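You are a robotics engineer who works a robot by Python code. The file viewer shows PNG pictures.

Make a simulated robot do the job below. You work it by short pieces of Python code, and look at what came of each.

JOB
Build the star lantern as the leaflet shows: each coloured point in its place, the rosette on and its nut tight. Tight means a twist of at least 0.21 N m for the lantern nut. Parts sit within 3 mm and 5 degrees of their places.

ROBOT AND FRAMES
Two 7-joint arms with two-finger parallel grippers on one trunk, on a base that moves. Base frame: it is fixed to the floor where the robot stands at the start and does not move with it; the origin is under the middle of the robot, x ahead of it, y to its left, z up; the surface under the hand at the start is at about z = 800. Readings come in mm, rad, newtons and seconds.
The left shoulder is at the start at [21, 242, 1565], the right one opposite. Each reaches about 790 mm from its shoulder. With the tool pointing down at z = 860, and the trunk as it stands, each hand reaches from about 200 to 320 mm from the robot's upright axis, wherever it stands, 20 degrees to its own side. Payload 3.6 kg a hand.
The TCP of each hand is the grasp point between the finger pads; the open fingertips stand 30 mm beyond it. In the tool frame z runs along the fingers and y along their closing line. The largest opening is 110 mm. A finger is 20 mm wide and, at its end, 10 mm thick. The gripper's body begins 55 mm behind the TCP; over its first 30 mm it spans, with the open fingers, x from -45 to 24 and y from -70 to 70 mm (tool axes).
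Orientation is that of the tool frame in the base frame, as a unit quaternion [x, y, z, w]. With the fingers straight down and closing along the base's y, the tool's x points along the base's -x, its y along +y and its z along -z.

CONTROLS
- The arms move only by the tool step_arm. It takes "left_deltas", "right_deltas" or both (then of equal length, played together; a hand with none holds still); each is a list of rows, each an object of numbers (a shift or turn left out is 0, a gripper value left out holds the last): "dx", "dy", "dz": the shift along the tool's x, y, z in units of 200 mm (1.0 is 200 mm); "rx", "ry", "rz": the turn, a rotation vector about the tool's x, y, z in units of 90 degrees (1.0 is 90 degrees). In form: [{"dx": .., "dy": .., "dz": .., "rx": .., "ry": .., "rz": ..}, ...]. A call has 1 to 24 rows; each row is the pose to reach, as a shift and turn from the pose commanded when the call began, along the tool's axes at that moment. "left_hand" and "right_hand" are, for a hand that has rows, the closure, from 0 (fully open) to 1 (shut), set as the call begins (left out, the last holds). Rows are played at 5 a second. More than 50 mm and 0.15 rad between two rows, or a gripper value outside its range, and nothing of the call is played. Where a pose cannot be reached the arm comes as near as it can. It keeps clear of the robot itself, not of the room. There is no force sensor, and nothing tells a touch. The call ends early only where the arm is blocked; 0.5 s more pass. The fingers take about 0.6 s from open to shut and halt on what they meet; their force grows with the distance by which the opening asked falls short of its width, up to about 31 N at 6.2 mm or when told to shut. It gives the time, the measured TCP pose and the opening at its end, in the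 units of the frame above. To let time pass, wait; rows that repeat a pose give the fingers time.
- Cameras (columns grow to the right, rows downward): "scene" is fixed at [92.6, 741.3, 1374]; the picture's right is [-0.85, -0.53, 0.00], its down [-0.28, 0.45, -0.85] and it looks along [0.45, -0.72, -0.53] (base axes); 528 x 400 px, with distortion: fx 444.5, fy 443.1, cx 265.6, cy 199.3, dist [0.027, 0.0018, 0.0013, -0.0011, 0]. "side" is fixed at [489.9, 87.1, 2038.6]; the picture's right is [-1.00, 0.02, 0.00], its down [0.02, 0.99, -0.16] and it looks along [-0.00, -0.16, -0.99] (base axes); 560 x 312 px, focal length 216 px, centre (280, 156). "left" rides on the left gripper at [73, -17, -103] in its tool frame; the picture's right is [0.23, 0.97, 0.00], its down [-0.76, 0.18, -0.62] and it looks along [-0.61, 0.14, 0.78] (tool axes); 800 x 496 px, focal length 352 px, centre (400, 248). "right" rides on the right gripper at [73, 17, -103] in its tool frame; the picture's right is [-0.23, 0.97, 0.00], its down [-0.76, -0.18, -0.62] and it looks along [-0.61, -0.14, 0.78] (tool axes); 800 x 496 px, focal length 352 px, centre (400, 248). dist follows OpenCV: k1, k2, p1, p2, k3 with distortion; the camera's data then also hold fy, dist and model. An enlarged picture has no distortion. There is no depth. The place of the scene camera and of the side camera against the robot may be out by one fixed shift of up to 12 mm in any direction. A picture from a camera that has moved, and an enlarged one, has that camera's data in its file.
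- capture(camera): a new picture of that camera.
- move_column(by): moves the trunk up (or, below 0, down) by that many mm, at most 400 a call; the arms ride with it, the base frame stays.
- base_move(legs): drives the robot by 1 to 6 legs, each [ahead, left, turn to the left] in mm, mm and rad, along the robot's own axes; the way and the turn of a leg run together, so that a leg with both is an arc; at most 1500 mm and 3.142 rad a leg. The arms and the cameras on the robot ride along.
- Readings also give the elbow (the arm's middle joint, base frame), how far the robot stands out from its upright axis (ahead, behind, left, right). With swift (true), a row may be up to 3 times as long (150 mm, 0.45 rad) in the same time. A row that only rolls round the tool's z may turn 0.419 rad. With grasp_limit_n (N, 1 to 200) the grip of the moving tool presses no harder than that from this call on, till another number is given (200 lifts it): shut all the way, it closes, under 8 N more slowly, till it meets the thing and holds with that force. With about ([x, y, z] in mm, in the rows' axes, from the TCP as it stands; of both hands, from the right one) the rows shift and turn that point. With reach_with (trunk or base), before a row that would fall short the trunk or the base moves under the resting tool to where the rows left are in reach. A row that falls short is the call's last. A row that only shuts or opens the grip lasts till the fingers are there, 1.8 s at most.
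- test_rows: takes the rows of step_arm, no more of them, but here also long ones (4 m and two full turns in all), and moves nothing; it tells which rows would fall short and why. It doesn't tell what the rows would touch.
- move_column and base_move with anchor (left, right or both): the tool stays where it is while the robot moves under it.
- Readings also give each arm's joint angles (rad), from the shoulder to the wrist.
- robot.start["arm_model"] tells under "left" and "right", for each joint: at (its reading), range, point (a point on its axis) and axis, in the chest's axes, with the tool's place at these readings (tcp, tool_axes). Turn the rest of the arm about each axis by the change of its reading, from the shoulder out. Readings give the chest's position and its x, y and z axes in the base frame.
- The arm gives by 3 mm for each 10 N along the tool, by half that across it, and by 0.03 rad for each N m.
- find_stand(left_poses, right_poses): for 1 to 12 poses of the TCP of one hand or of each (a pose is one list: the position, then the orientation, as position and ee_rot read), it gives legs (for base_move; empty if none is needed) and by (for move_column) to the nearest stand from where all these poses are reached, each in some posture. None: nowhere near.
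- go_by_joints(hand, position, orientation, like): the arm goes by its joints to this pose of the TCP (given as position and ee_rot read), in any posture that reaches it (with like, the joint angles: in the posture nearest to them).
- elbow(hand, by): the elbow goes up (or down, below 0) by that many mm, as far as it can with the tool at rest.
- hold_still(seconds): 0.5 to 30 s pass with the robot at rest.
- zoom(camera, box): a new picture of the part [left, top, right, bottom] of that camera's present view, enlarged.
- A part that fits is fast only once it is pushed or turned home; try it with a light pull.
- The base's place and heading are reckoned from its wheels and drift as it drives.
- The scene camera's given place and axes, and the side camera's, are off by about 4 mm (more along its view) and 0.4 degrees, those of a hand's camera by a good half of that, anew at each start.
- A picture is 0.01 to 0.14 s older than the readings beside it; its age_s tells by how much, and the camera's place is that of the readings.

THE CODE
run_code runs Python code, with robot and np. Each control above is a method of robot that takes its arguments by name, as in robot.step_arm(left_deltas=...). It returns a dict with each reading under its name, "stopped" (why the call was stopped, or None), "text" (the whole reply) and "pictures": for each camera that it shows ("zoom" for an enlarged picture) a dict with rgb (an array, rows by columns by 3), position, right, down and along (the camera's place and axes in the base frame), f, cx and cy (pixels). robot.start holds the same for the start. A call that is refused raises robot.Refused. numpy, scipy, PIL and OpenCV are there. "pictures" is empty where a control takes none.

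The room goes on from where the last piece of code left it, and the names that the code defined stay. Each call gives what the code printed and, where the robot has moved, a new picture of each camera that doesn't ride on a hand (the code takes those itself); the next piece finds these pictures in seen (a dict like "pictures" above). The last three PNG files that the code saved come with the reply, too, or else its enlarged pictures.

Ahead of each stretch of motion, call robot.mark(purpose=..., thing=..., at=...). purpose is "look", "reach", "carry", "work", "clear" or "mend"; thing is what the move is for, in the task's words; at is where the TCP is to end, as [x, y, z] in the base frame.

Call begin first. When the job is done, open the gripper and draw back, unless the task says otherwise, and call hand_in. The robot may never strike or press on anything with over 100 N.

Request:
begin()

```text
The code runs in /workdir/runs/start0.
t: 0.0
left_position: [284.3, 19.3, 1069.9]
left_ee_rot: [0.001, 1.0, -0.001, 0.0]
left_gripper_width: 110.0
left_joint angles: [0.07, -0.047, -0.707, 1.6, 0.712, -2.075, 1.412]
left_elbow: [63.5, 210.0, 1255.2]
right_position: [353.4, -317.0, 1101.9]
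right_ee_rot: [0.0, 1.0, 0.0, 0.0]
right_gripper_width: 110.3
right_joint angles: [0.108, -0.091, 0.326, 1.717, 2.217, 2.243, 1.993]
right_elbow: [79.8, -221.8, 1262.6]
trunk travel left (down, up): [-678.0, 85.0]
robot x, y, heading: [2.2, -4.0, -0.002]
stands out: [410.0, 279.0, 304.0, 387.0]
chest position: [1.2, -1.0, 1564.6]
chest axes: [[1.0, 0.0, -0.002], [0.0, 1.0, 0.0001], [0.002, -0.0001, 1.0]]
at 0 s; pictures: scene, side
```

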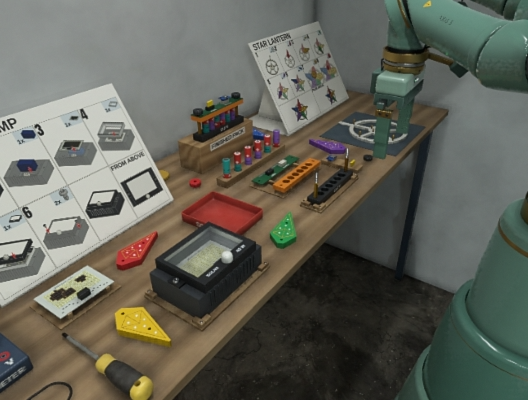

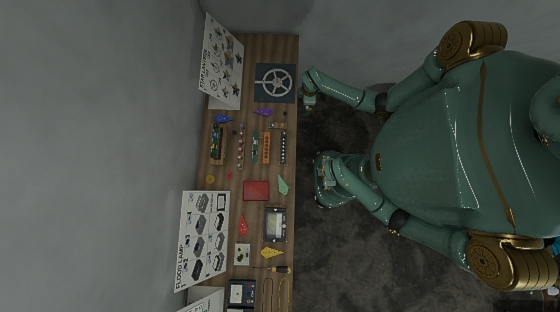

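```python
import numpy as np
from PIL import Image
print(robot.start.keys())
print(robot.start['text'])
for k,v in robot.start['pictures'].items():
    print(k,{a:b for a,b in v.items() if a!='rgb'})
def save(p,name):
    Image.fromarray(p['rgb']).save(name)
r=robot.zoom(camera='scene',box=[240,15,360,135]); save(r['pictures']['zoom'],'z1.png'); print(r['pictures']['zoom']['rgb'].shape)
r=robot.zoom(camera='side',box=[190,5,310,125]); save(r['pictures']['zoom'],'z2.png')
r=robot.zoom(camera='side',box=[190,100,310,220]); save(r['pictures']['zoom'],'z3.png')
print(r['text'])
```

```text
dict_keys(['stopped', 'text', 't', 'left_position', 'left_ee_rot', 'left_gripper_width', 'left_joint angles', 'left_elbow', 'right_position', 'right_ee_rot', 'right_gripper_width', 'right_joint angles', 'right_elbow', 'trunk travel left (down, up)', 'robot x, y, heading', 'stands out', 'chest position', 'chest axes', 'pictures', 'arm_model'])
t: 0.0
left_position: [284.3, 19.3, 1069.9]
left_ee_rot: [0.001, 1.0, -0.001, 0.0]
left_gripper_width: 110.0
left_joint angles: [0.07, -0.047, -0.707, 1.6, 0.712, -2.075, 1.412]
left_elbow: [63.5, 210.0, 1255.2]
right_position: [353.4, -317.0, 1101.9]
right_ee_rot: [0.0, 1.0, 0.0, 0.0]
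right_gripper_width: 110.3
right_joint angles: [0.108, -0.091, 0.326, 1.717, 2.217, 2.243, 1.993]
right_elbow: [79.8, -221.8, 1262.6]
trunk travel left (down, up): [-678.0, 85.0]
robot x, y, heading: [2.2, -4.0, -0.002]
stands out: [410.0, 279.0, 304.0, 387.0]
chest position: [1.2, -1.0, 1564.6]
chest axes: [[1.0, 0.0, -0.002], [0.0, 1.0, 0.0001], [0.002, -0.0001, 1.0]]
scene {'position': array([  92.6,  741.3, 1374. ]), 'right': array([-0.849 , -0.5283,  0.    ]), 'down': array([-0.2789,  0.4481, -0.8494]), 'along': array([ 0.4487, -0.7211, -0.5278]), 'f': 444.5, 'cx': 265.6, 'cy': 199.3, 'fy': 443.1, 'dist': array([ 0.027 ,  0.0018,  0.0013, -0.0011,  0.    ]), 'model': 'radial', 'age_s': 0.059}
right {'position': array([ 280.7, -299.5, 1205.1]), 'right': array([ 2.263e-01,  9.741e-01, -5.000e-04]), 'down': array([ 0.762 , -0.1767,  0.6231]), 'along': array([ 0.6069, -0.1414, -0.7822]), 'f': 351.8, 'cx': 400.0, 'cy': 248.0, 'age_s': 0.048}
left {'position': array([ 211.9,    3. , 1173.7]), 'right': array([-2.279e-01,  9.737e-01,  6.000e-04]), 'down': array([0.7614, 0.1779, 0.6234]), 'along': array([ 0.6069,  0.1426, -0.7819]), 'f': 351.8, 'cx': 400.0, 'cy': 248.0, 'age_s': 0.042}
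side {'position': array([ 489.9,   87.1, 2038.6]), 'right': array([-0.9998,  0.0218,  0.    ]), 'down': array([ 0.0216,  0.9875, -0.1563]), 'along': array([-0.0034, -0.1563, -0.9877]), 'f': 215.6, 'cx': 280.0, 'cy': 156.0, 'age_s': 0.087}
(399, 528, 3)
2.60 times; it has an f, cx and cy of its own
at 0 s; pictures: z1.png, z2.png, z3.png
```

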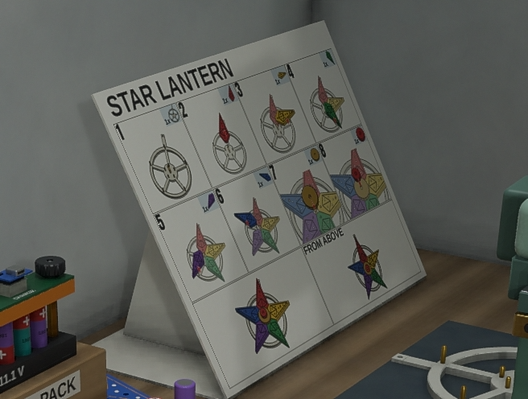

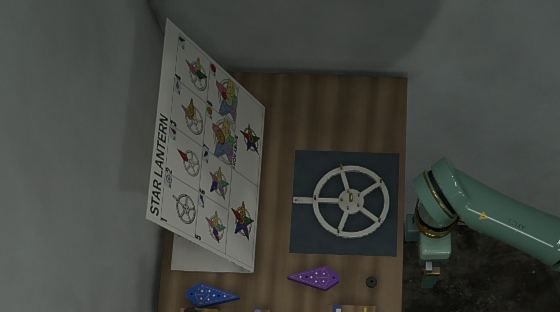

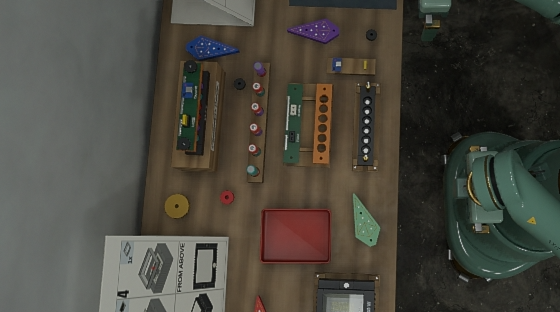

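```python
r=robot.capture(camera='right'); save(r['pictures']['right'],'z1.png'); 
r=robot.capture(camera='left'); save(r['pictures']['left'],'z2.png'); 
r=robot.zoom(camera='scene',box=[255,20,343,86]); save(r['pictures']['zoom'],'z3.png')
```

```text
at 0 s; pictures: z1.png, z2.png, z3.png
```

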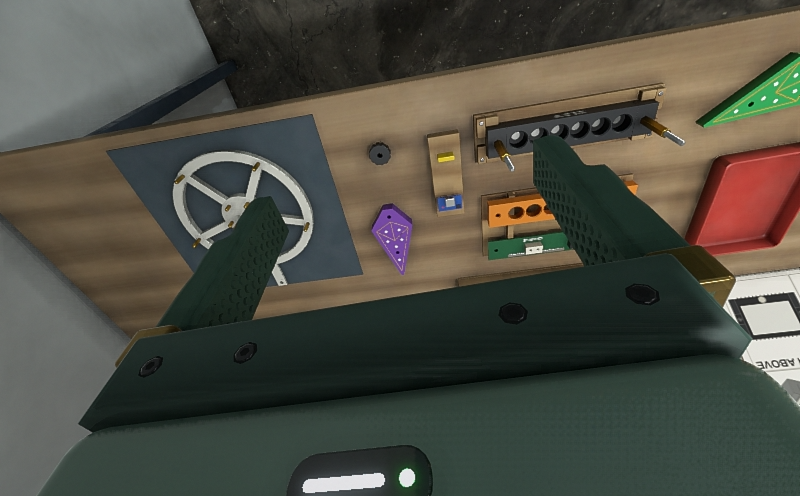

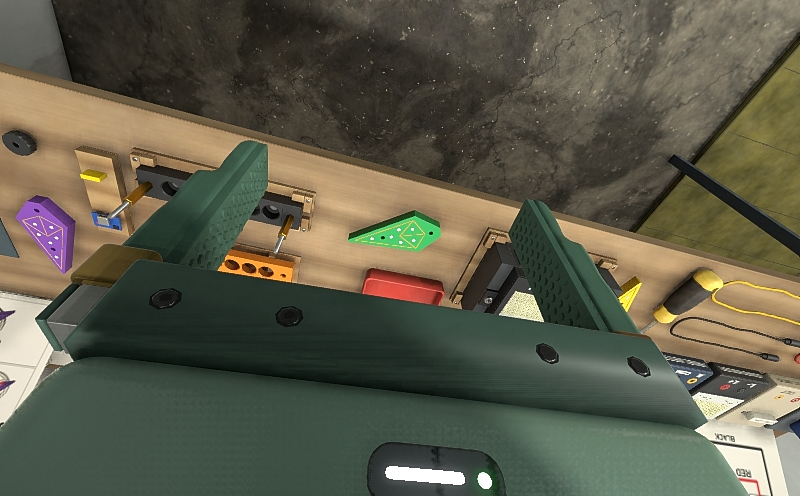

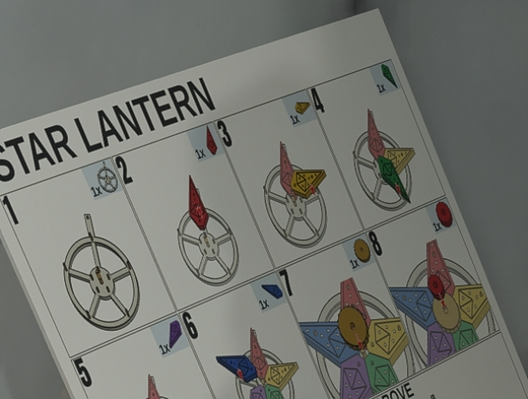

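```python
r=robot.zoom(camera='scene',box=[265,60,353,126]); save(r['pictures']['zoom'],'z1.png')
r=robot.zoom(camera='right',box=[150,135,330,290]); save(r['pictures']['zoom'],'z2.png')
r=robot.zoom(camera='right',box=[330,195,460,280]); save(r['pictures']['zoom'],'z3.png')
```

```text
at 0 s; pictures: z1.png, z2.png, z3.png
```

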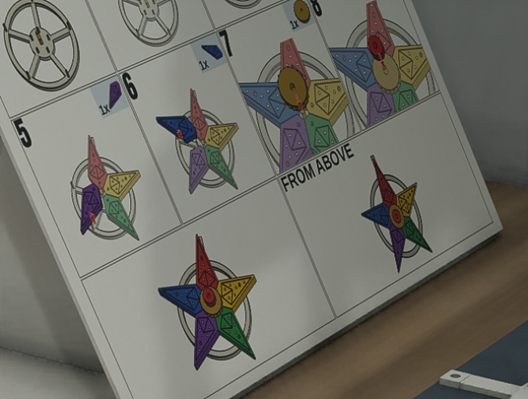

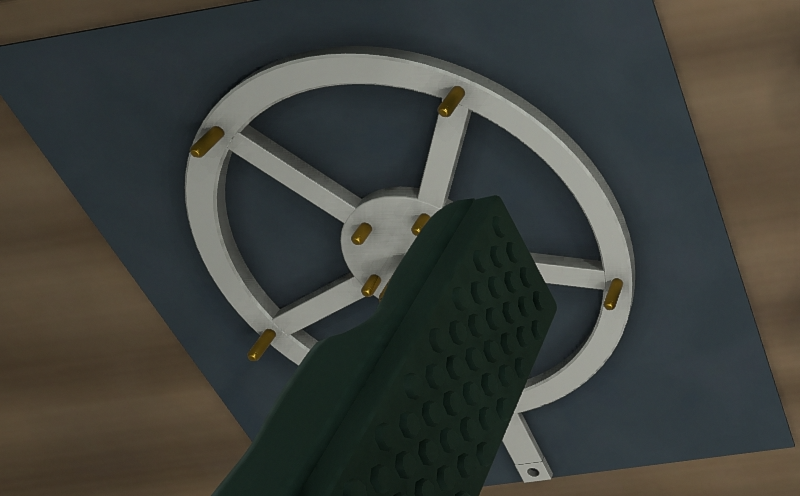

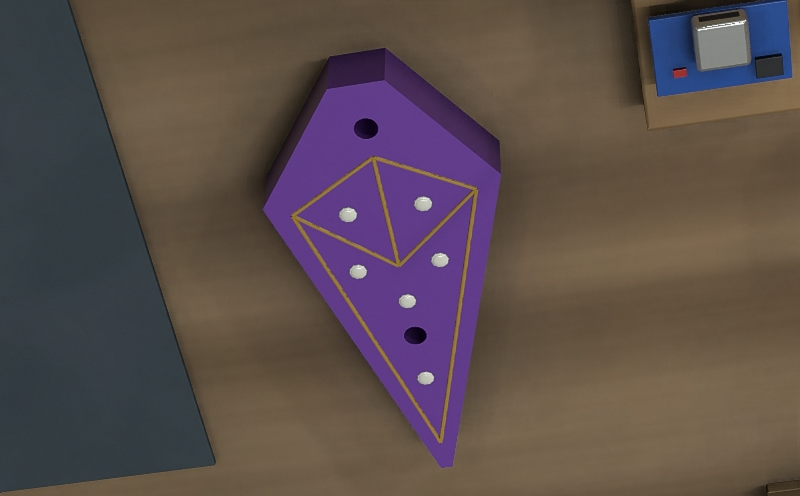

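```python
r=robot.zoom(camera='scene',box=[325,100,413,166]); save(r['pictures']['zoom'],'z1.png')
r=robot.zoom(camera='side',box=[230,56,323,108]); save(r['pictures']['zoom'],'z2.png')
r=robot.zoom(camera='side',box=[190,30,283,112]); save(r['pictures']['zoom'],'z3.png')
```

```text
at 0 s; pictures: z1.png, z2.png, z3.png
```

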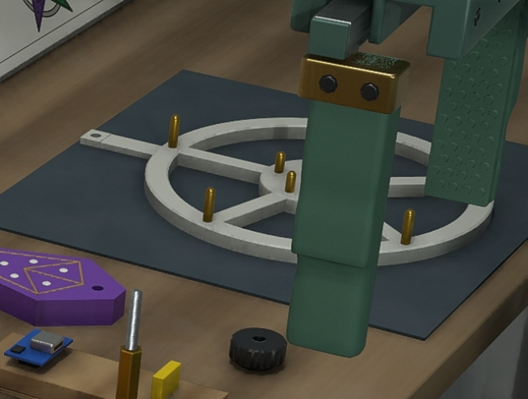

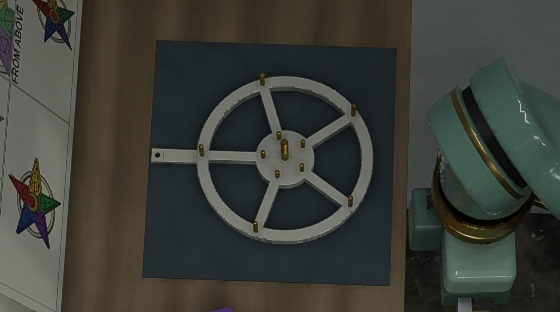

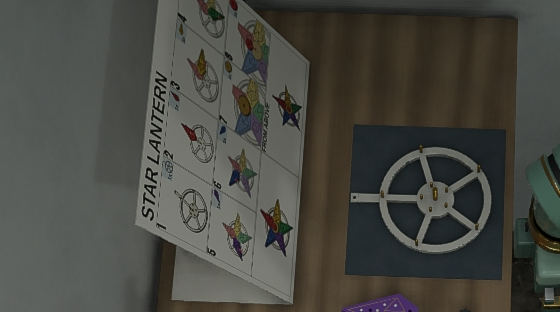

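```python
import cv2, pickle
from scipy.spatial.transform import Rotation as Rot
from scipy.optimize import least_squares
def ray(p,u,v):
    fy=p.get('fy',p['f'])
    x=(u-p['cx'])/p['f']; y=(v-p['cy'])/fy
    if p.get('dist') is not None:
        K=np.array([[p['f'],0,p['cx']],[0,fy,p['cy']],[0,0,1]])
        x,y=cv2.undistortPoints(np.array([[[u,v]]],float),K,np.array(p['dist']))[0,0]
    d=x*np.array(p['right'])+y*np.array(p['down'])+np.array(p['along'])
    return np.array(p['position'],float),d/np.linalg.norm(d)
def onz(p,u,v,z):
    o,d=ray(p,u,v); return o+d*(z-o[2])/d[2]
def proj(p,X):
    X=np.asarray(X,float); D=X-np.array(p['position'])
    x=D@np.array(p['right']); y=D@np.array(p['down']); z=D@np.array(p['along'])
    x=x/z;y=y/z
    if p.get('dist') is not None:
        k1,k2,p1,p2,k3=p['dist']; r2=x*x+y*y; s=1+k1*r2+k2*r2*r2+k3*r2**3
        x,y=x*s+2*p1*x*y+p2*(r2+2*x*x), y*s+p1*(r2+2*y*y)+2*p2*x*y
    return np.stack([p['cx']+p['f']*x,p['cy']+p.get('fy',p['f'])*y],-1)
def tri(obs):
    A=np.zeros((3,3));b=np.zeros(3);rs=[]
    for p,u,v in obs:
        o,d=ray(p,u,v);M=np.eye(3)-np.outer(d,d);A+=M;b+=M@o;rs.append((o,M))
    X=np.linalg.solve(A,b); return X,[round(float(np.linalg.norm(M@(X-o))),2) for o,M in rs]
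def Z(cam,box,name=None):
    p=robot.zoom(camera=cam,box=[float(b) for b in box])['pictures']['zoom']
    if name: save(p,name)
    return p
np.set_printoptions(precision=2,suppress=True,linewidth=150)
# leaflet mosaic
base=robot.start['pictures']['scene']
tiles=[Z('scene',[x,y,x+88,y+66]) for x in (240,275) for y in (15,45,75)]
z0=Z('scene',[240,15,360,135])
print({a:b for a,b in z0.items() if a!='rgb'})
src=np.float32([[92,93],[325,19],[427,274],[226,399]])
dst=np.float32([[0,0],[1400,0],[1400,1100],[0,1100]])
H=cv2.getPerspectiveTransform(dst,src)
gx,gy=np.meshgrid(np.arange(1400),np.arange(1100))
P=cv2.perspectiveTransform(np.stack([gx,gy],-1).astype(np.float32).reshape(-1,1,2),H).reshape(1100,1400,2)
D=((P[...,0]-z0['cx'])/z0['f'])[...,None]*z0['right']+((P[...,1]-z0['cy'])/z0['f'])[...,None]*z0['down']+z0['along']
acc=np.zeros((1100,1400,3));w=np.zeros((1100,1400,1))+1e-6
for t in tiles:
    uv=proj(t,D*1000+z0['position']).astype(np.float32)
    im=cv2.remap(t['rgb'],uv[...,0],uv[...,1],cv2.INTER_CUBIC)
    m=((uv[...,0]>2)&(uv[...,0]<t['rgb'].shape[1]-3)&(uv[...,1]>2)&(uv[...,1]<t['rgb'].shape[0]-3))[...,None]
    acc+=im*m;w+=m
Image.fromarray(np.clip(acc/w*1.6,0,255).astype(np.uint8)).save('z1.png')
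```

```text
{'position': array([  92.6,  741.3, 1374. ]), 'right': array([-0.85, -0.53,  0.  ]), 'down': array([-0.28,  0.45, -0.85]), 'along': array([ 0.45, -0.72, -0.53]), 'f': 1480.4, 'cx': 149.3, 'cy': 613.9, 'age_s': 0.059}
at 0 s; pictures: z1.png
```

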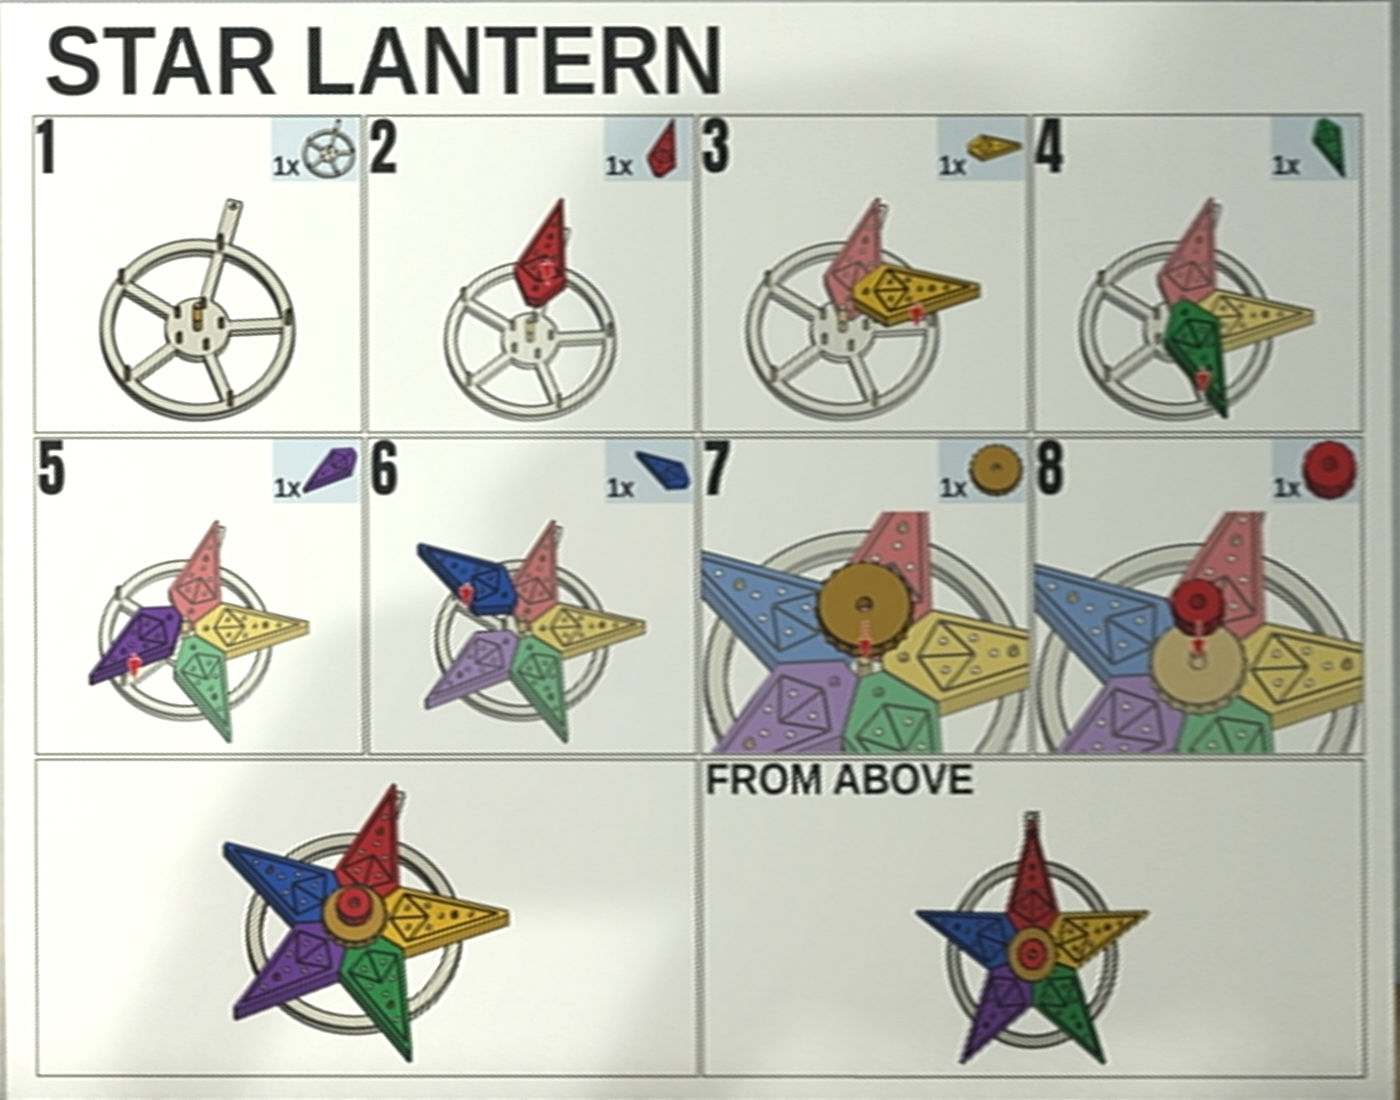

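```python
def ortho(ps,x0,x1,y0,y1,z,s,gain=1.0):
    # image: up = +x, left = +y
    xs=np.arange(x1,x0,-1/s); ys=np.arange(y1,y0,-1/s)
    Y,X=np.meshgrid(ys,xs); P=np.stack([X,Y,np.full_like(X,z)],-1)
    acc=np.zeros(X.shape+(3,));w=np.zeros(X.shape+(1,))+1e-6
    for t in ps:
        uv=proj(t,P).astype(np.float32)
        im=cv2.remap(t['rgb'],uv[...,0],uv[...,1],cv2.INTER_CUBIC)
        m=((uv[...,0]>1)&(uv[...,0]<t['rgb'].shape[1]-2)&(uv[...,1]>1)&(uv[...,1]<t['rgb'].shape[0]-2))[...,None]
        acc+=im*m;w+=m
    return np.clip(acc/w*gain,0,255).astype(np.uint8)
def grid(im,x0,x1,y0,y1,s,step):
    im=im.copy()
    for x in np.arange(np.ceil(x0/step)*step,x1,step):
        r=int((x1-x)*s); im[r,::4]=(255,255,0); cv2.putText(im,str(int(x)),(2,r-2),0,0.45,(255,255,0),1)
    for y in np.arange(np.floor(y1/step)*step,y0,-step):
        c=int((y1-y)*s); im[::4,c]=(255,255,0); cv2.putText(im,str(int(y)),(c+2,12),0,0.45,(255,255,0),1)
    return im
sideT=[Z('side',[x,y,x+93,y+52]) for x in (195,215) for y in range(30,265,45)]
im=ortho(sideT,350,950,-850,600,805,1.2,1.5)
Image.fromarray(grid(im,350,950,-850,600,1.2,100)).save('z1.png')
Z('scene',[160,130,248,196],'z2.png'); Z('scene',[240,120,328,186],'z3.png');
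```

```text
at 0 s; pictures: z1.png, z2.png, z3.png
```

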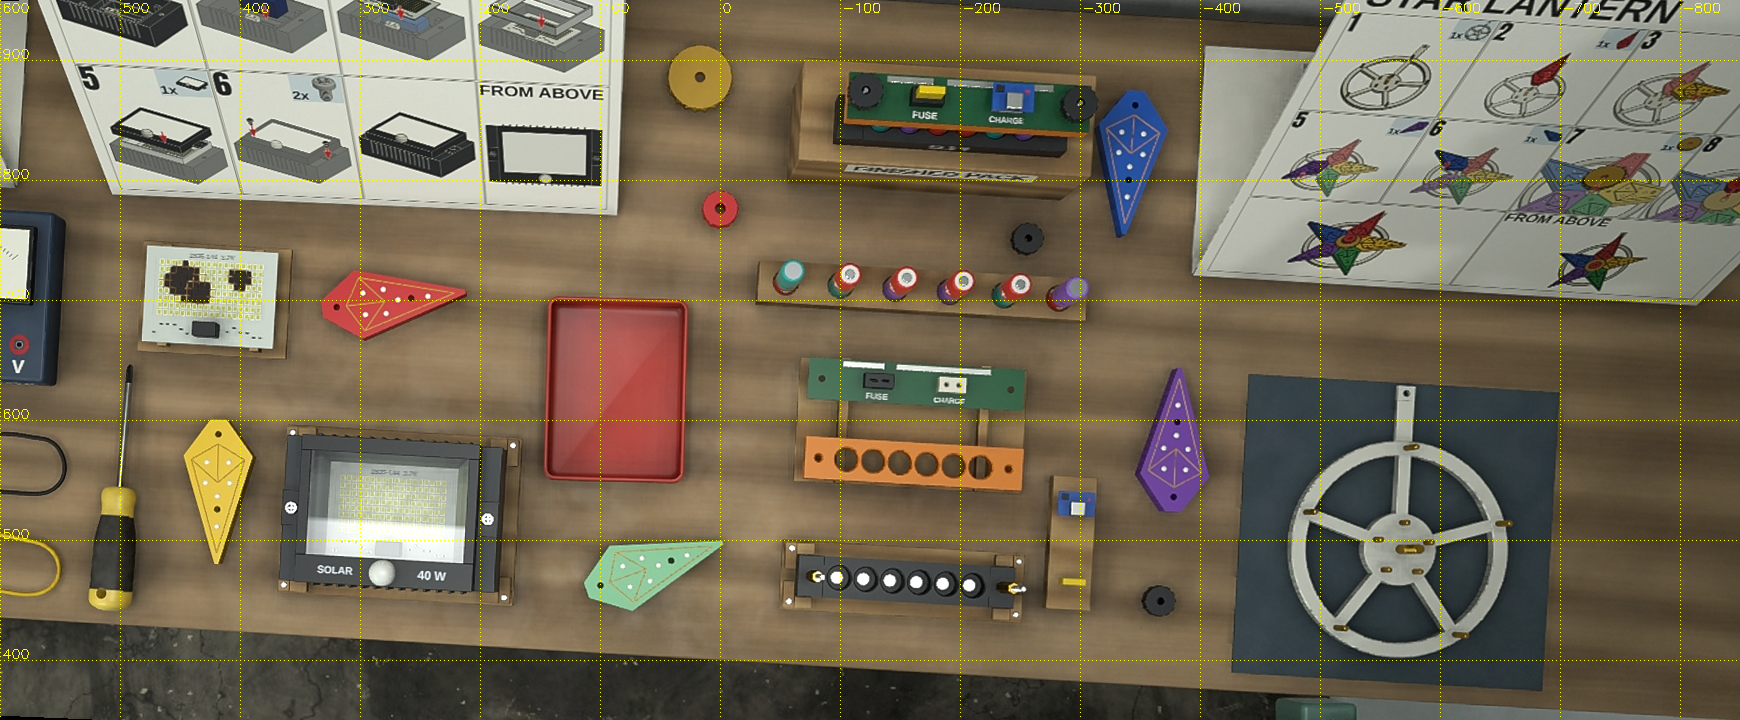

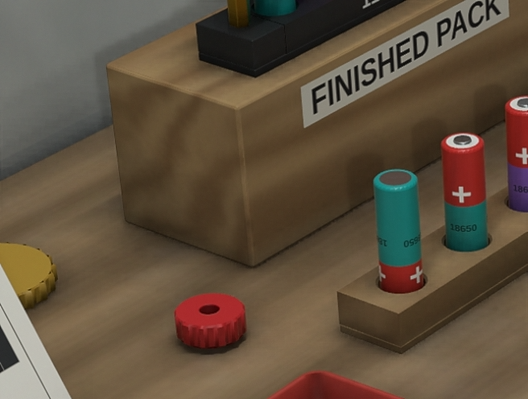

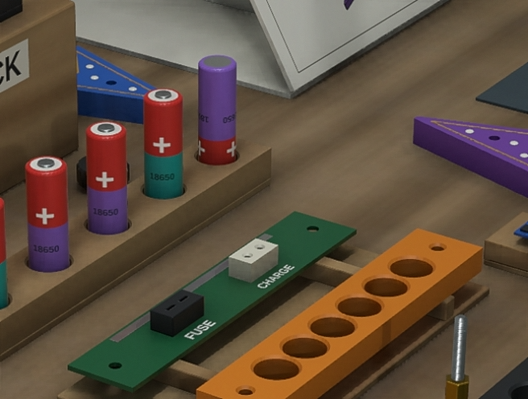

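```python
import pprint
pprint.pprint(robot.start['arm_model'])
def Rdown(yaw_deg,tilt=0):
    # yaw 0: tool x = -X base (camera on the robot's side), tool y = +Y
    return Rot.from_euler('z',yaw_deg,degrees=True)*Rot.from_quat([0,1,0,0])
def pose(p,yaw): return [float(x) for x in p]+[float(x) for x in Rdown(yaw).as_quat()]
for nm,ps in dict(frame=[pose([550,-565,840],0),pose([445,-600,840],-140),pose([445,-530,840],140)],red=[pose([700,280,835],-85)],yellow=[pose([550,420,835],180)],ros=[pose([885,17,835],0)],blue=[pose([820,-342,835],180)]).items():
    try:
        r=robot.find_stand(right_poses=ps); print(nm,{k:v for k,v in r.items() if k in('legs','by','text')})
    except Exception as e: print(nm,e)
```

```text
{'left': {'at': [0.07051,
                 -0.04782,
                 -0.70633,
                 1.59994,
                 0.7114,
                 -2.0752,
                 1.41145],
          'axis': [[0.0, -1.0, 0.0001],
                   [0.9975, 0.0, 0.0707],
                   [-0.0706, 0.0478, 0.9964],
                   [-0.6499, -0.7599, -0.0096],
                   [-0.7543, 0.6466, -0.1137],
                   [-0.8559, -0.1373, 0.4985],
                   [-0.0019, 0.0001, 1.0]],
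          'point': [[19.6, 173.8, 0.2],
                    [19.6, 241.8, 0.2],
                    [26.2, 237.4, -93.0],
                    [63.7, 208.0, -308.2],
                    [135.9, 146.5, -326.6],
                    [283.7, 19.9, -304.4],
                    [283.8, 19.9, -359.4]],
          'range': [[-1.15192, 2.96706],
                    [-0.40143, 2.56563],
                    [-2.56563, 2.56563],
                    [0.03491, 2.51327],
                    [-2.86234, 2.86234],
                    [-2.86234, 2.86234],
                    [-3.00197, 3.00197]],
          'slides': [False, False, False, False, False, False, False],
          'tcp': [284.0, 19.8, -494.4],
          'tool_axes': [[-1.0, 0.0001, -0.0019],
                        [0.0001, 1.0, -0.0001],
                        [0.0019, -0.0001, -1.0]]},
 'right': {'at': [0.10873,
                  -0.09006,
                  0.32725,
                  1.71793,
                  2.21604,
                  2.24327,
                  1.99299],
           'axis': [[0.0, -1.0, 0.0001],
                    [-0.9941, 0.0, -0.1087],
                    [0.1083, 0.0898, -0.9901],
                    [-0.3103, -0.9431, -0.1195],
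                    [0.9184, -0.3298, 0.2185],
                    [0.7908, 0.3552, -0.4985],
                    [0.0019, 0.0005, -1.0]],
           'point': [[19.6, -173.5, 0.3],
                     [19.6, -241.6, 0.3],
                     [29.8, -233.2, -92.4],
                     [80.9, -222.9, -306.5],
                     [172.7, -252.1, -314.6],
                     [352.6, -316.7, -271.8],
                     [352.7, -316.6, -326.8]],
           'range': [[-1.15192, 2.96706],
                     [-0.40143, 2.56563],
                     [-2.56563, 2.56563],
                     [0.03491, 2.51327],
                     [-2.86234, 2.86234],
                     [-2.86234, 2.86234],
                     [-3.00197, 3.00197]],
           'slides': [False, False, False, False, False, False, False],
           'tcp': [353.0, -316.6, -461.8],
           'tool_axes': [[-1.0, -0.0002, -0.0019],
                         [-0.0002, 1.0, 0.0005],
                         [0.0019, 0.0005, -1.0]]}}
frame {'text': 'legs: [[75.0, -75.0, 0.0]]\nby: -400.0', 'legs': [[75.0, -75.0, 0.0]], 'by': -400.0}
red {'text': 'legs: [[225.0, 300.0, 0.0]]\nby: -400.0', 'legs': [[225.0, 300.0, 0.0]], 'by': -400.0}
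yellow {'text': 'legs: [[150.0, 300.0, 0.0]]\nby: -500.0', 'legs': [[150.0, 300.0, 0.0]], 'by': -500.0}
ros {'text': 'legs: [[300.0, 150.0, 0.0], [0.0, 0.0, 0.262]]\nby: -400.0', 'legs': [[300.0, 150.0, 0.0], [0.0, 0.0, 0.262]], 'by': -400.0}
blue {'text': 'legs: [[300.0, 0.0, 0.0]]\nby: -400.0', 'legs': [[300.0, 0.0, 0.0]], 'by': -400.0}
at 0 s; pictures: scene, side
```

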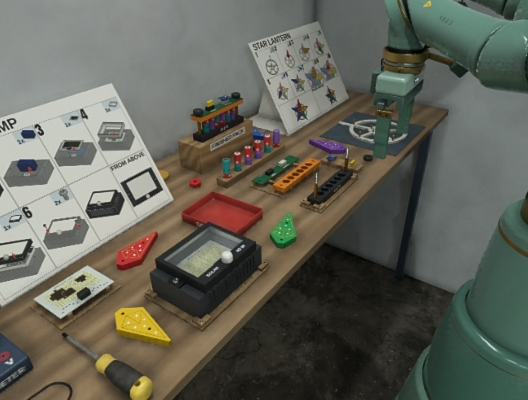

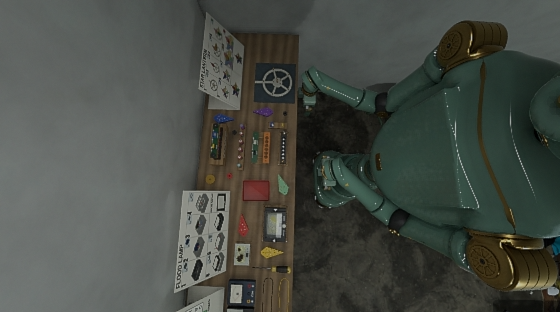

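```python
Z('side',[270,0,560,312],'z1.png'); Z('scene',[264,100,528,400],'z2.png'); Z('scene',[330,0,528,150],'z3.png');
```

```text
at 0 s; pictures: z1.png, z2.png, z3.png
```

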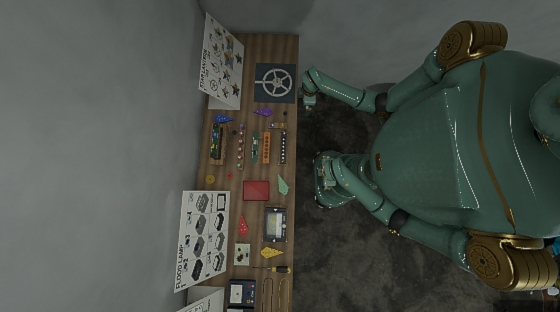

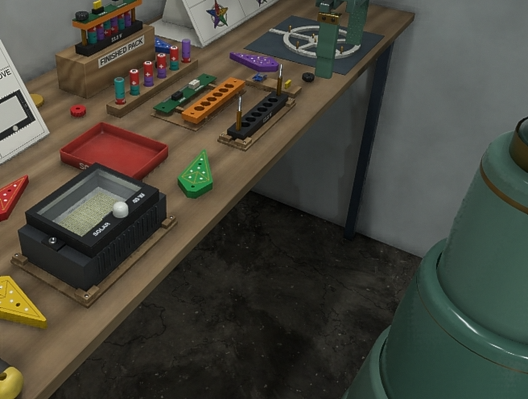

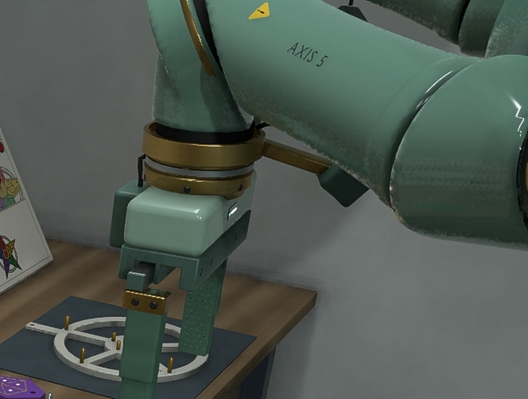

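```python
S=robot.start['pictures']
for u,v in [(526,194),(503,212),(475,280),(462,290),(438,343),(410,398)]:
    o,d=ray(S['scene'],u,v); t=-(o[:2]@d[:2])/(d[:2]@d[:2]); P=o+t*d; print('col',P,np.linalg.norm(P[:2]))
for z in (100,300,500): print('base front',onz(S['side'],313,178,z))
for z in (1200,1400,1500): print('chest front',onz(S['side'],371,165,z))
print('table corner',onz(S['side'],299,35,800),onz(S['scene'],448,110,800), onz(S['side'],290,300,800))
print('wall floor',onz(S['scene'],450,290,0),onz(S['scene'],350,252,0),'leg',onz(S['scene'],398,280,0))
def zat(cam,X,half,name=None):
    p=robot.capture(camera=cam)['pictures'][cam]
    u,v=proj(p,X); h,w=p['rgb'].shape[:2]
    hw=max(half*p['f']/np.linalg.norm(np.array(X)-p['position']),w/12); hh=hw*h/w
    u=np.clip(u,hw,w-hw); v=np.clip(v,hh,h-hh)
    return Z(cam,[u-hw,v-hh,u+hw,v+hh],name)
a=zat('scene',[700,280,810],60,'z1.png'); b=zat('scene',[545,420,810],60,'z2.png'); c=zat('scene',[475,60,810],60,'z3.png')
```

```text
col [  62.68   -2.52 1001.78] 62.72942149217033
col [ 85.22  -0.85 960.  ] 85.22785770339958
col [ 93.15   0.07 805.1 ] 93.14576207306392
col [108.82   2.39 773.8 ] 108.8443069572972
col [122.51   4.98 618.3 ] 122.6067455506271
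col [146.54  10.82 419.13] 146.9422818663032
base front [192.   -13.72 100.  ]
base front [222.74  -3.32 300.  ]
base front [253.47   7.08 500.  ]
chest front [ 131.85   -2.2  1200.  ]
chest front [ 217.24   19.09 1400.  ]
chest front [ 259.94   29.74 1500.  ]
table corner [ 347.28 -888.1   800.  ] [ 345.98 -909.64  800.  ] [449.81 659.01 800.  ]
wall floor [ 173.98 -922.21    0.  ] [ 648.93 -937.54    0.  ] leg [ 386.58 -864.17    0.  ]
at 0 s; pictures: z1.png, z2.png, z3.png
```

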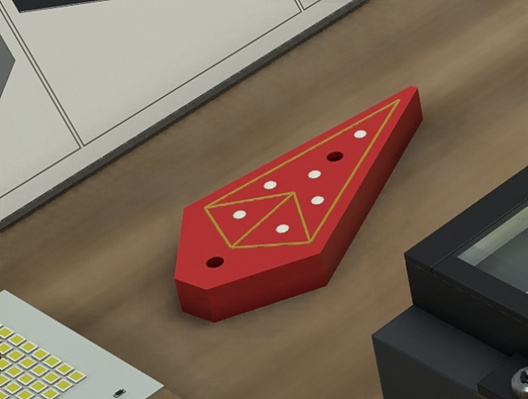

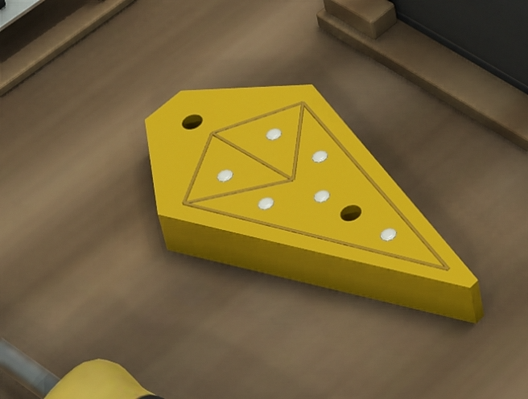

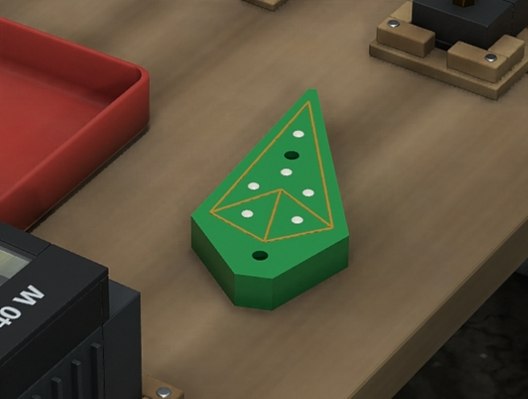

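```python
scR,scY,scG=a,b,c
lG=zat('left',[475,60,810],70,'z1.png'); rP=zat('right',[575,-380,810],80,'z2.png'); lP=zat('left',[575,-380,810],60,'z3.png')
```

```text
at 0 s; pictures: z1.png, z2.png, z3.png
```

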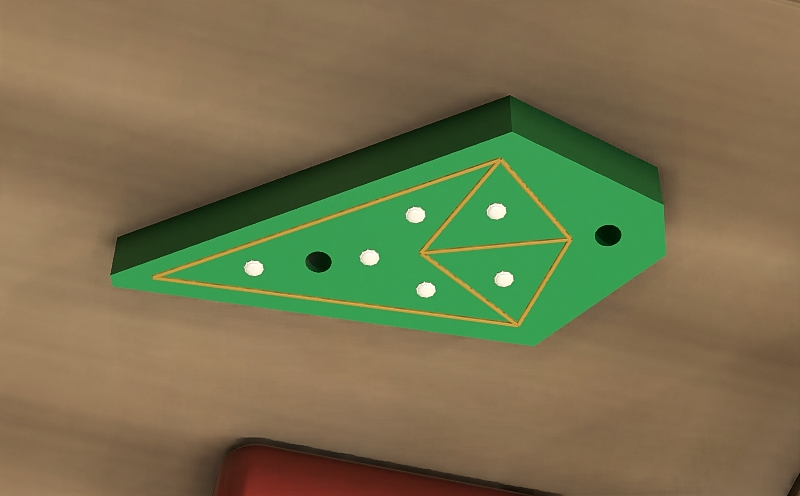

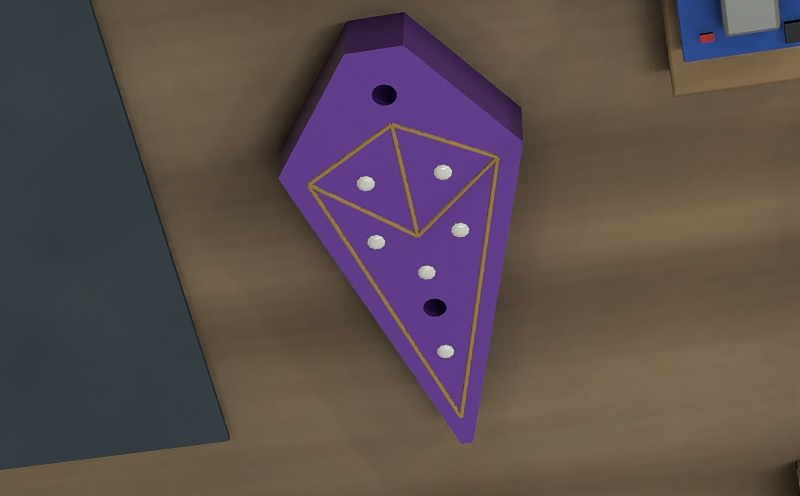

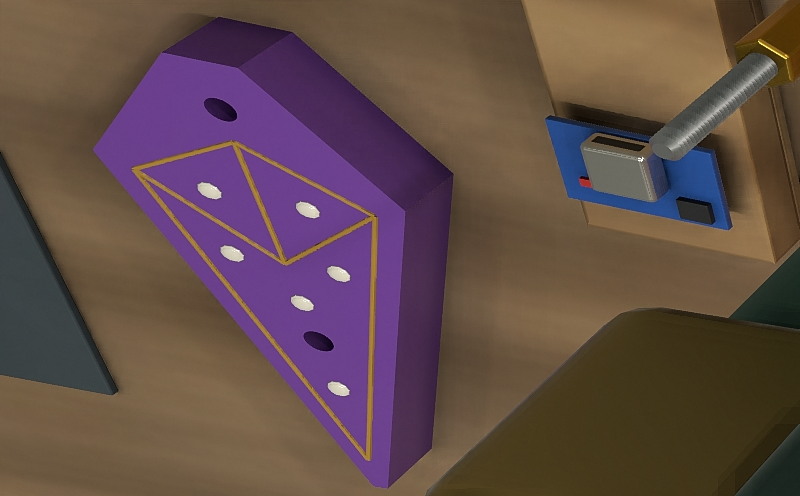

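```python
print('green in',tri([(lG,608,235.5),(scG,260,255.5)]))
print('green out',tri([(lG,318,261.5),(scG,291.5,155.5)]))
print('purple in',tri([(rP,384,95),(lP,220,109.5)]))
print('purple out',tri([(rP,434.5,307.5),(lP,318.5,341)]))
print('p sh top',tri([(rP,522,142),(lP,405,211)]),'bot',tri([(rP,522,108),(lP,453,174)]))
print('p base top',tri([(rP,405,45),(lP,239,67)]),'bot',tri([(rP,405,13),(lP,292,32)]))
for nm,p,zz,pts in [('G',lG,814,dict(hi=(608,235.5),ho=(318,261.5),b1=(664,205),b2=(666,254),s1=(512,131),s2=(535,346),t1=(111,274),t2=(112,287),d1=(496,211.5),d2=(503.5,279),d3=(415.5,215),d4=(426,290),d5=(369.5,257.5),d6=(253.5,268))),
                 ('P',rP,814,dict(hi=(384,95),ho=(434.5,307.5),b1=(405,45),b2=(344,54),s1=(522,142),s2=(279,179),t1=(473,442),t2=(461,444),d1=(443,172),d2=(366,184),d3=(460,230),d4=(376,242),d5=(427,272),d6=(445.5,351.5)))]:
    W={k:onz(p,*v,zz) for k,v in pts.items()}
    e=W['ho']-W['hi']; e/=np.linalg.norm(e); n=np.cross([0,0,1],e)
    print(nm,W['hi'],np.degrees(np.arctan2(e[1],e[0])),{k:(round((w-W['hi'])@e,1),round((w-W['hi'])@n,1)) for k,w in W.items()})
```

```text
green in (array([454.29,  99.83, 819.36]), [0.8, 0.8])
green out (array([474.25,  42.48, 820.04]), [0.67, 0.67])
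purple in (array([ 533.58, -372.41,  811.83]), [2.21, 2.21])
purple out (array([ 596.31, -375.73,  811.16]), [2.19, 2.19])
p sh top (array([ 553.23, -345.08,  811.43]), [2.14, 2.14]) bot (array([ 552.98, -344.68,  798.02]), [2.1, 2.1])
p base top (array([ 521.66, -364.7 ,  811.96]), [2.07, 2.07]) bot (array([ 521.83, -364.98,  798.2 ]), [2.07, 2.07])
G [458.94 101.4  814.  ] -70.48188304924874 {'hi': (np.float64(0.0), np.float64(0.0)), 'ho': (np.float64(61.8), np.float64(-0.0)), 'b1': (np.float64(-12.1), np.float64(-6.6)), 'b2': (np.float64(-12.0), np.float64(6.2)), 's1': (np.float64(17.9), np.float64(-28.4)), 's2': (np.float64(17.6), np.float64(28.3)), 't1': (np.float64(106.3), np.float64(-1.6)), 't2': (np.float64(106.8), np.float64(1.9)), 'd1': (np.float64(22.9), np.float64(-8.8)), 'd2': (np.float64(22.9), np.float64(9.1)), 'd3': (np.float64(39.8), np.float64(-9.8)), 'd4': (np.float64(39.8), np.float64(10.2)), 'd5': (np.float64(50.7), np.float64(0.2)), 'd6': (np.float64(75.7), np.float64(0.2))}
P [ 529.66 -372.37  814.  ] -2.893549507552096 {'hi': (np.float64(0.0), np.float64(0.0)), 'ho': (np.float64(61.8), np.float64(0.0)), 'b1': (np.float64(-11.9), np.float64(7.0)), 'b2': (np.float64(-12.0), np.float64(-6.5)), 's1': (np.float64(17.9), np.float64(28.1)), 's2': (np.float64(18.2), np.float64(-28.1)), 't1': (np.float64(106.6), np.float64(1.6)), 't2': (np.float64(106.7), np.float64(-1.5)), 'd1': (np.float64(22.9), np.float64(9.1)), 'd2': (np.float64(23.1), np.float64(-8.8)), 'd3': (np.float64(39.9), np.float64(10.1)), 'd4': (np.float64(39.9), np.float64(-9.9)), 'd5': (np.float64(50.8), np.float64(0.2)), 'd6': (np.float64(75.8), np.float64(0.1))}
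at 0 s; pictures: none, as the robot has not moved
```

```python
rF1=Z('right',[165,145,298,228],'z1.png'); rF2=Z('right',[230,200,363,283],'z2.png'); scF=Z('scene',[325,100,413,166],'z3.png')
print(rF1['f'])
```

```text
2102.3
at 0 s; pictures: z1.png, z2.png, z3.png
```

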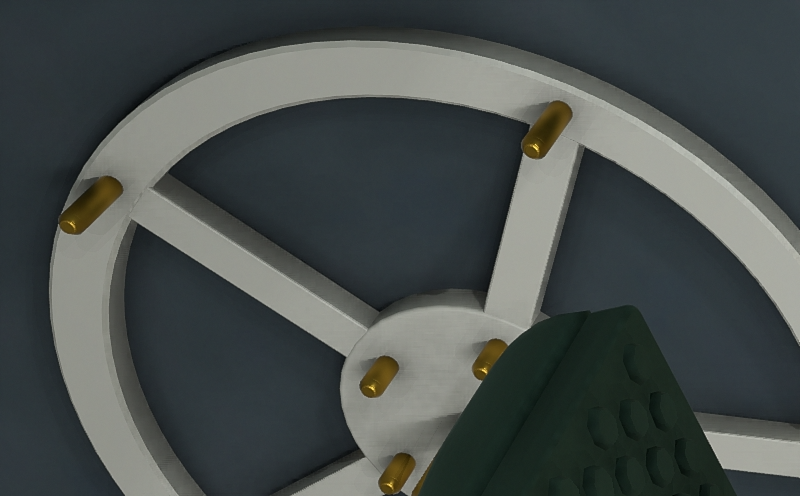

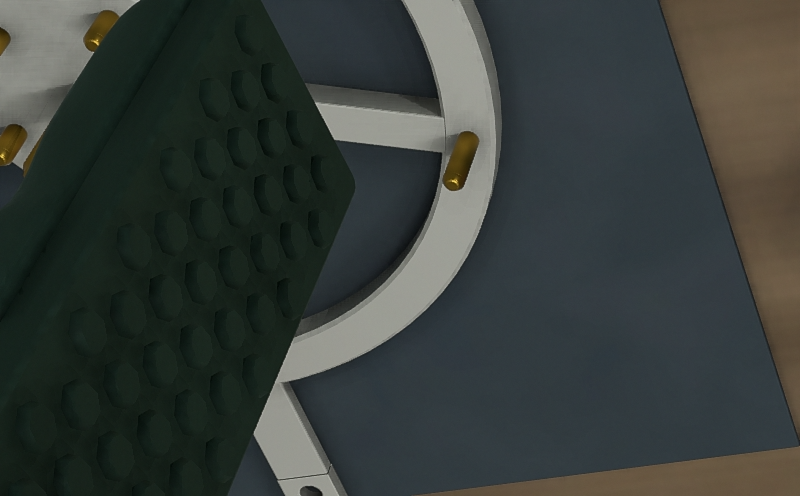

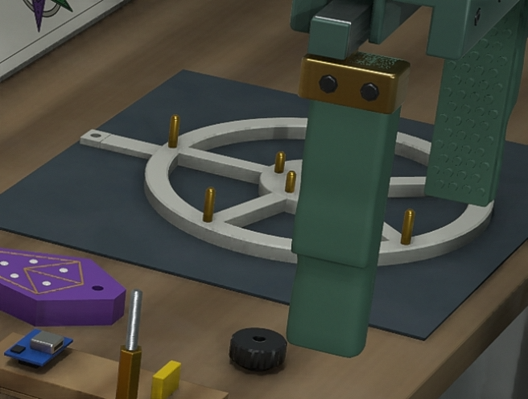

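```python
def height(p,base,u,v):
    o,d=ray(p,u,v); t=((base[:2]-o[:2])@d[:2])/(d[:2]@d[:2]); return (o+t*d)[2]-base[2]
print('peg144',tri([(rF1,560,112),(scF,407,241)]),'peg72',tri([(rF2,468,141),(scF,208,219)]))
for nm,p,b_,t_ in [('o216',rF1,(110,188),(68,226)),('o144',rF1,(560,112),(532,151)),('o72',rF2,(468,141),(453,184)),('i216',rF1,(387,367),(369,389)),('i288',rF1,(402,464),(388,486))]:
    B=onz(p,*b_,808); dep=(B-p['position'])@p['along']; print(nm,B,height(p,B,*t_),'mm/px',dep/p['f'])
for nm,b_,t_ in [('o0',(172.5,146),(175,114)),('o72',(208,219),(211,187)),('o144',(407,241),(410,209)),('i0',(279,171),(281,152))]:
    B=onz(scF,*b_,812); print(nm,B,height(scF,B,*t_),(B-scF['position'])@scF['along']/scF['f'])
B=onz(scF,264,263,806);print(height(scF,B,264,251))
for col in range(1): 
    print(rF2['rgb'][163,443:480].tolist())
sF=Z('side',[230,56,323,108]); Image.fromarray(sF['rgb'][50:260,140:390]).resize((1250,1050),Image.BICUBIC).save('z1.png')
```

```text
peg144 (array([ 417.46, -501.6 ,  822.18]), [0.25, 0.25]) peg72 (array([ 512.48, -478.96,  819.84]), [0.69, 0.69])
o216 [ 417.21 -608.22  808.  ] 16.96614262411549 mm/px 0.20792118018916023
o144 [ 422.8  -509.08  808.  ] 17.520204244029628 mm/px 0.2028672390370877
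o72 [ 518.78 -484.37  808.  ] 16.767358155831744 mm/px 0.22891286715144513
i216 [ 469.61 -574.76  808.  ] 9.397846089302902 mm/px 0.22079859248789638
i288 [ 493.84 -584.9   808.  ] 8.657524737572885 mm/px 0.2284753007782856
o0 [ 572.74 -579.41  812.  ] 18.500241226090793 0.5477358025658793
o72 [ 519.29 -496.92  812.  ] 17.71920780633286 0.5165184919819658
o144 [ 423.17 -524.4   812.  ] 17.402488269294054 0.5077969385899569
i0 [ 510.74 -576.81  812.  ] 10.845742825531147 0.5366288982670805
6.509752437028965
[[106, 107, 101], [106, 107, 101], [119, 120, 114], [126, 125, 117], [125, 121, 107], [79, 69, 45], [77, 62, 27], [81, 63, 22], [84, 65, 20], [84, 65, 18], [84, 65, 18], [84, 64, 18], [84, 65, 18], [84, 66, 17], [85, 67, 18], [83, 65, 17], [82, 64, 18], [78, 61, 17], [74, 59, 16], [69, 54, 14], [65, 51, 12], [59, 46, 10], [55, 44, 11], [48, 38, 8], [44, 36, 8], [42, 35, 9], [41, 34, 11], [35, 30, 12], [53, 51, 38], [151, 151, 143], [149, 150, 143], [144, 145, 138], [144, 145, 138], [145, 145, 138], [143, 144, 137], [142, 143, 137], [141, 142, 135]]
at 0 s; pictures: z1.png
```

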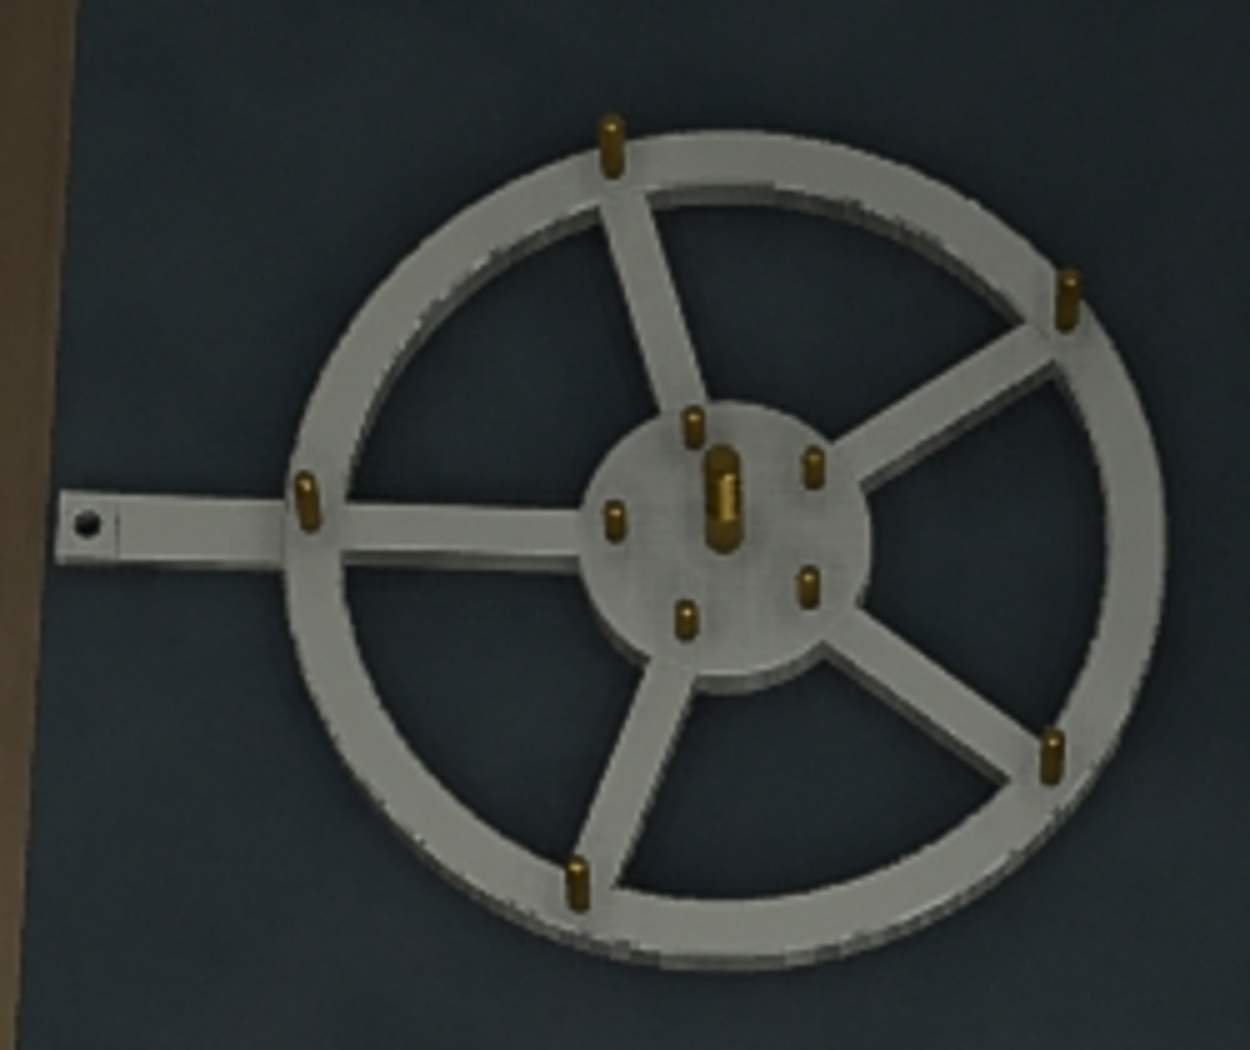

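```python
sB=Z('side',[195,95,288,147]); Image.fromarray(sB['rgb'][:, :400]).resize((1200,936),Image.BICUBIC).save('z1.png')
scB=Z('scene',[205,80,305,156]); Image.fromarray(scB['rgb']).resize((1056,798),Image.BICUBIC).save('z2.png')
scH=Z('scene',[340,40,480,165]); Image.fromarray(scH['rgb']).resize((1056,798),Image.BICUBIC).save('z3.png')
print(sB['rgb'].shape,scB['rgb'].shape,scH['rgb'].shape)
```

```text
(312, 560, 3) (399, 528, 3) (399, 528, 3)
at 0 s; pictures: z1.png, z2.png, z3.png
```

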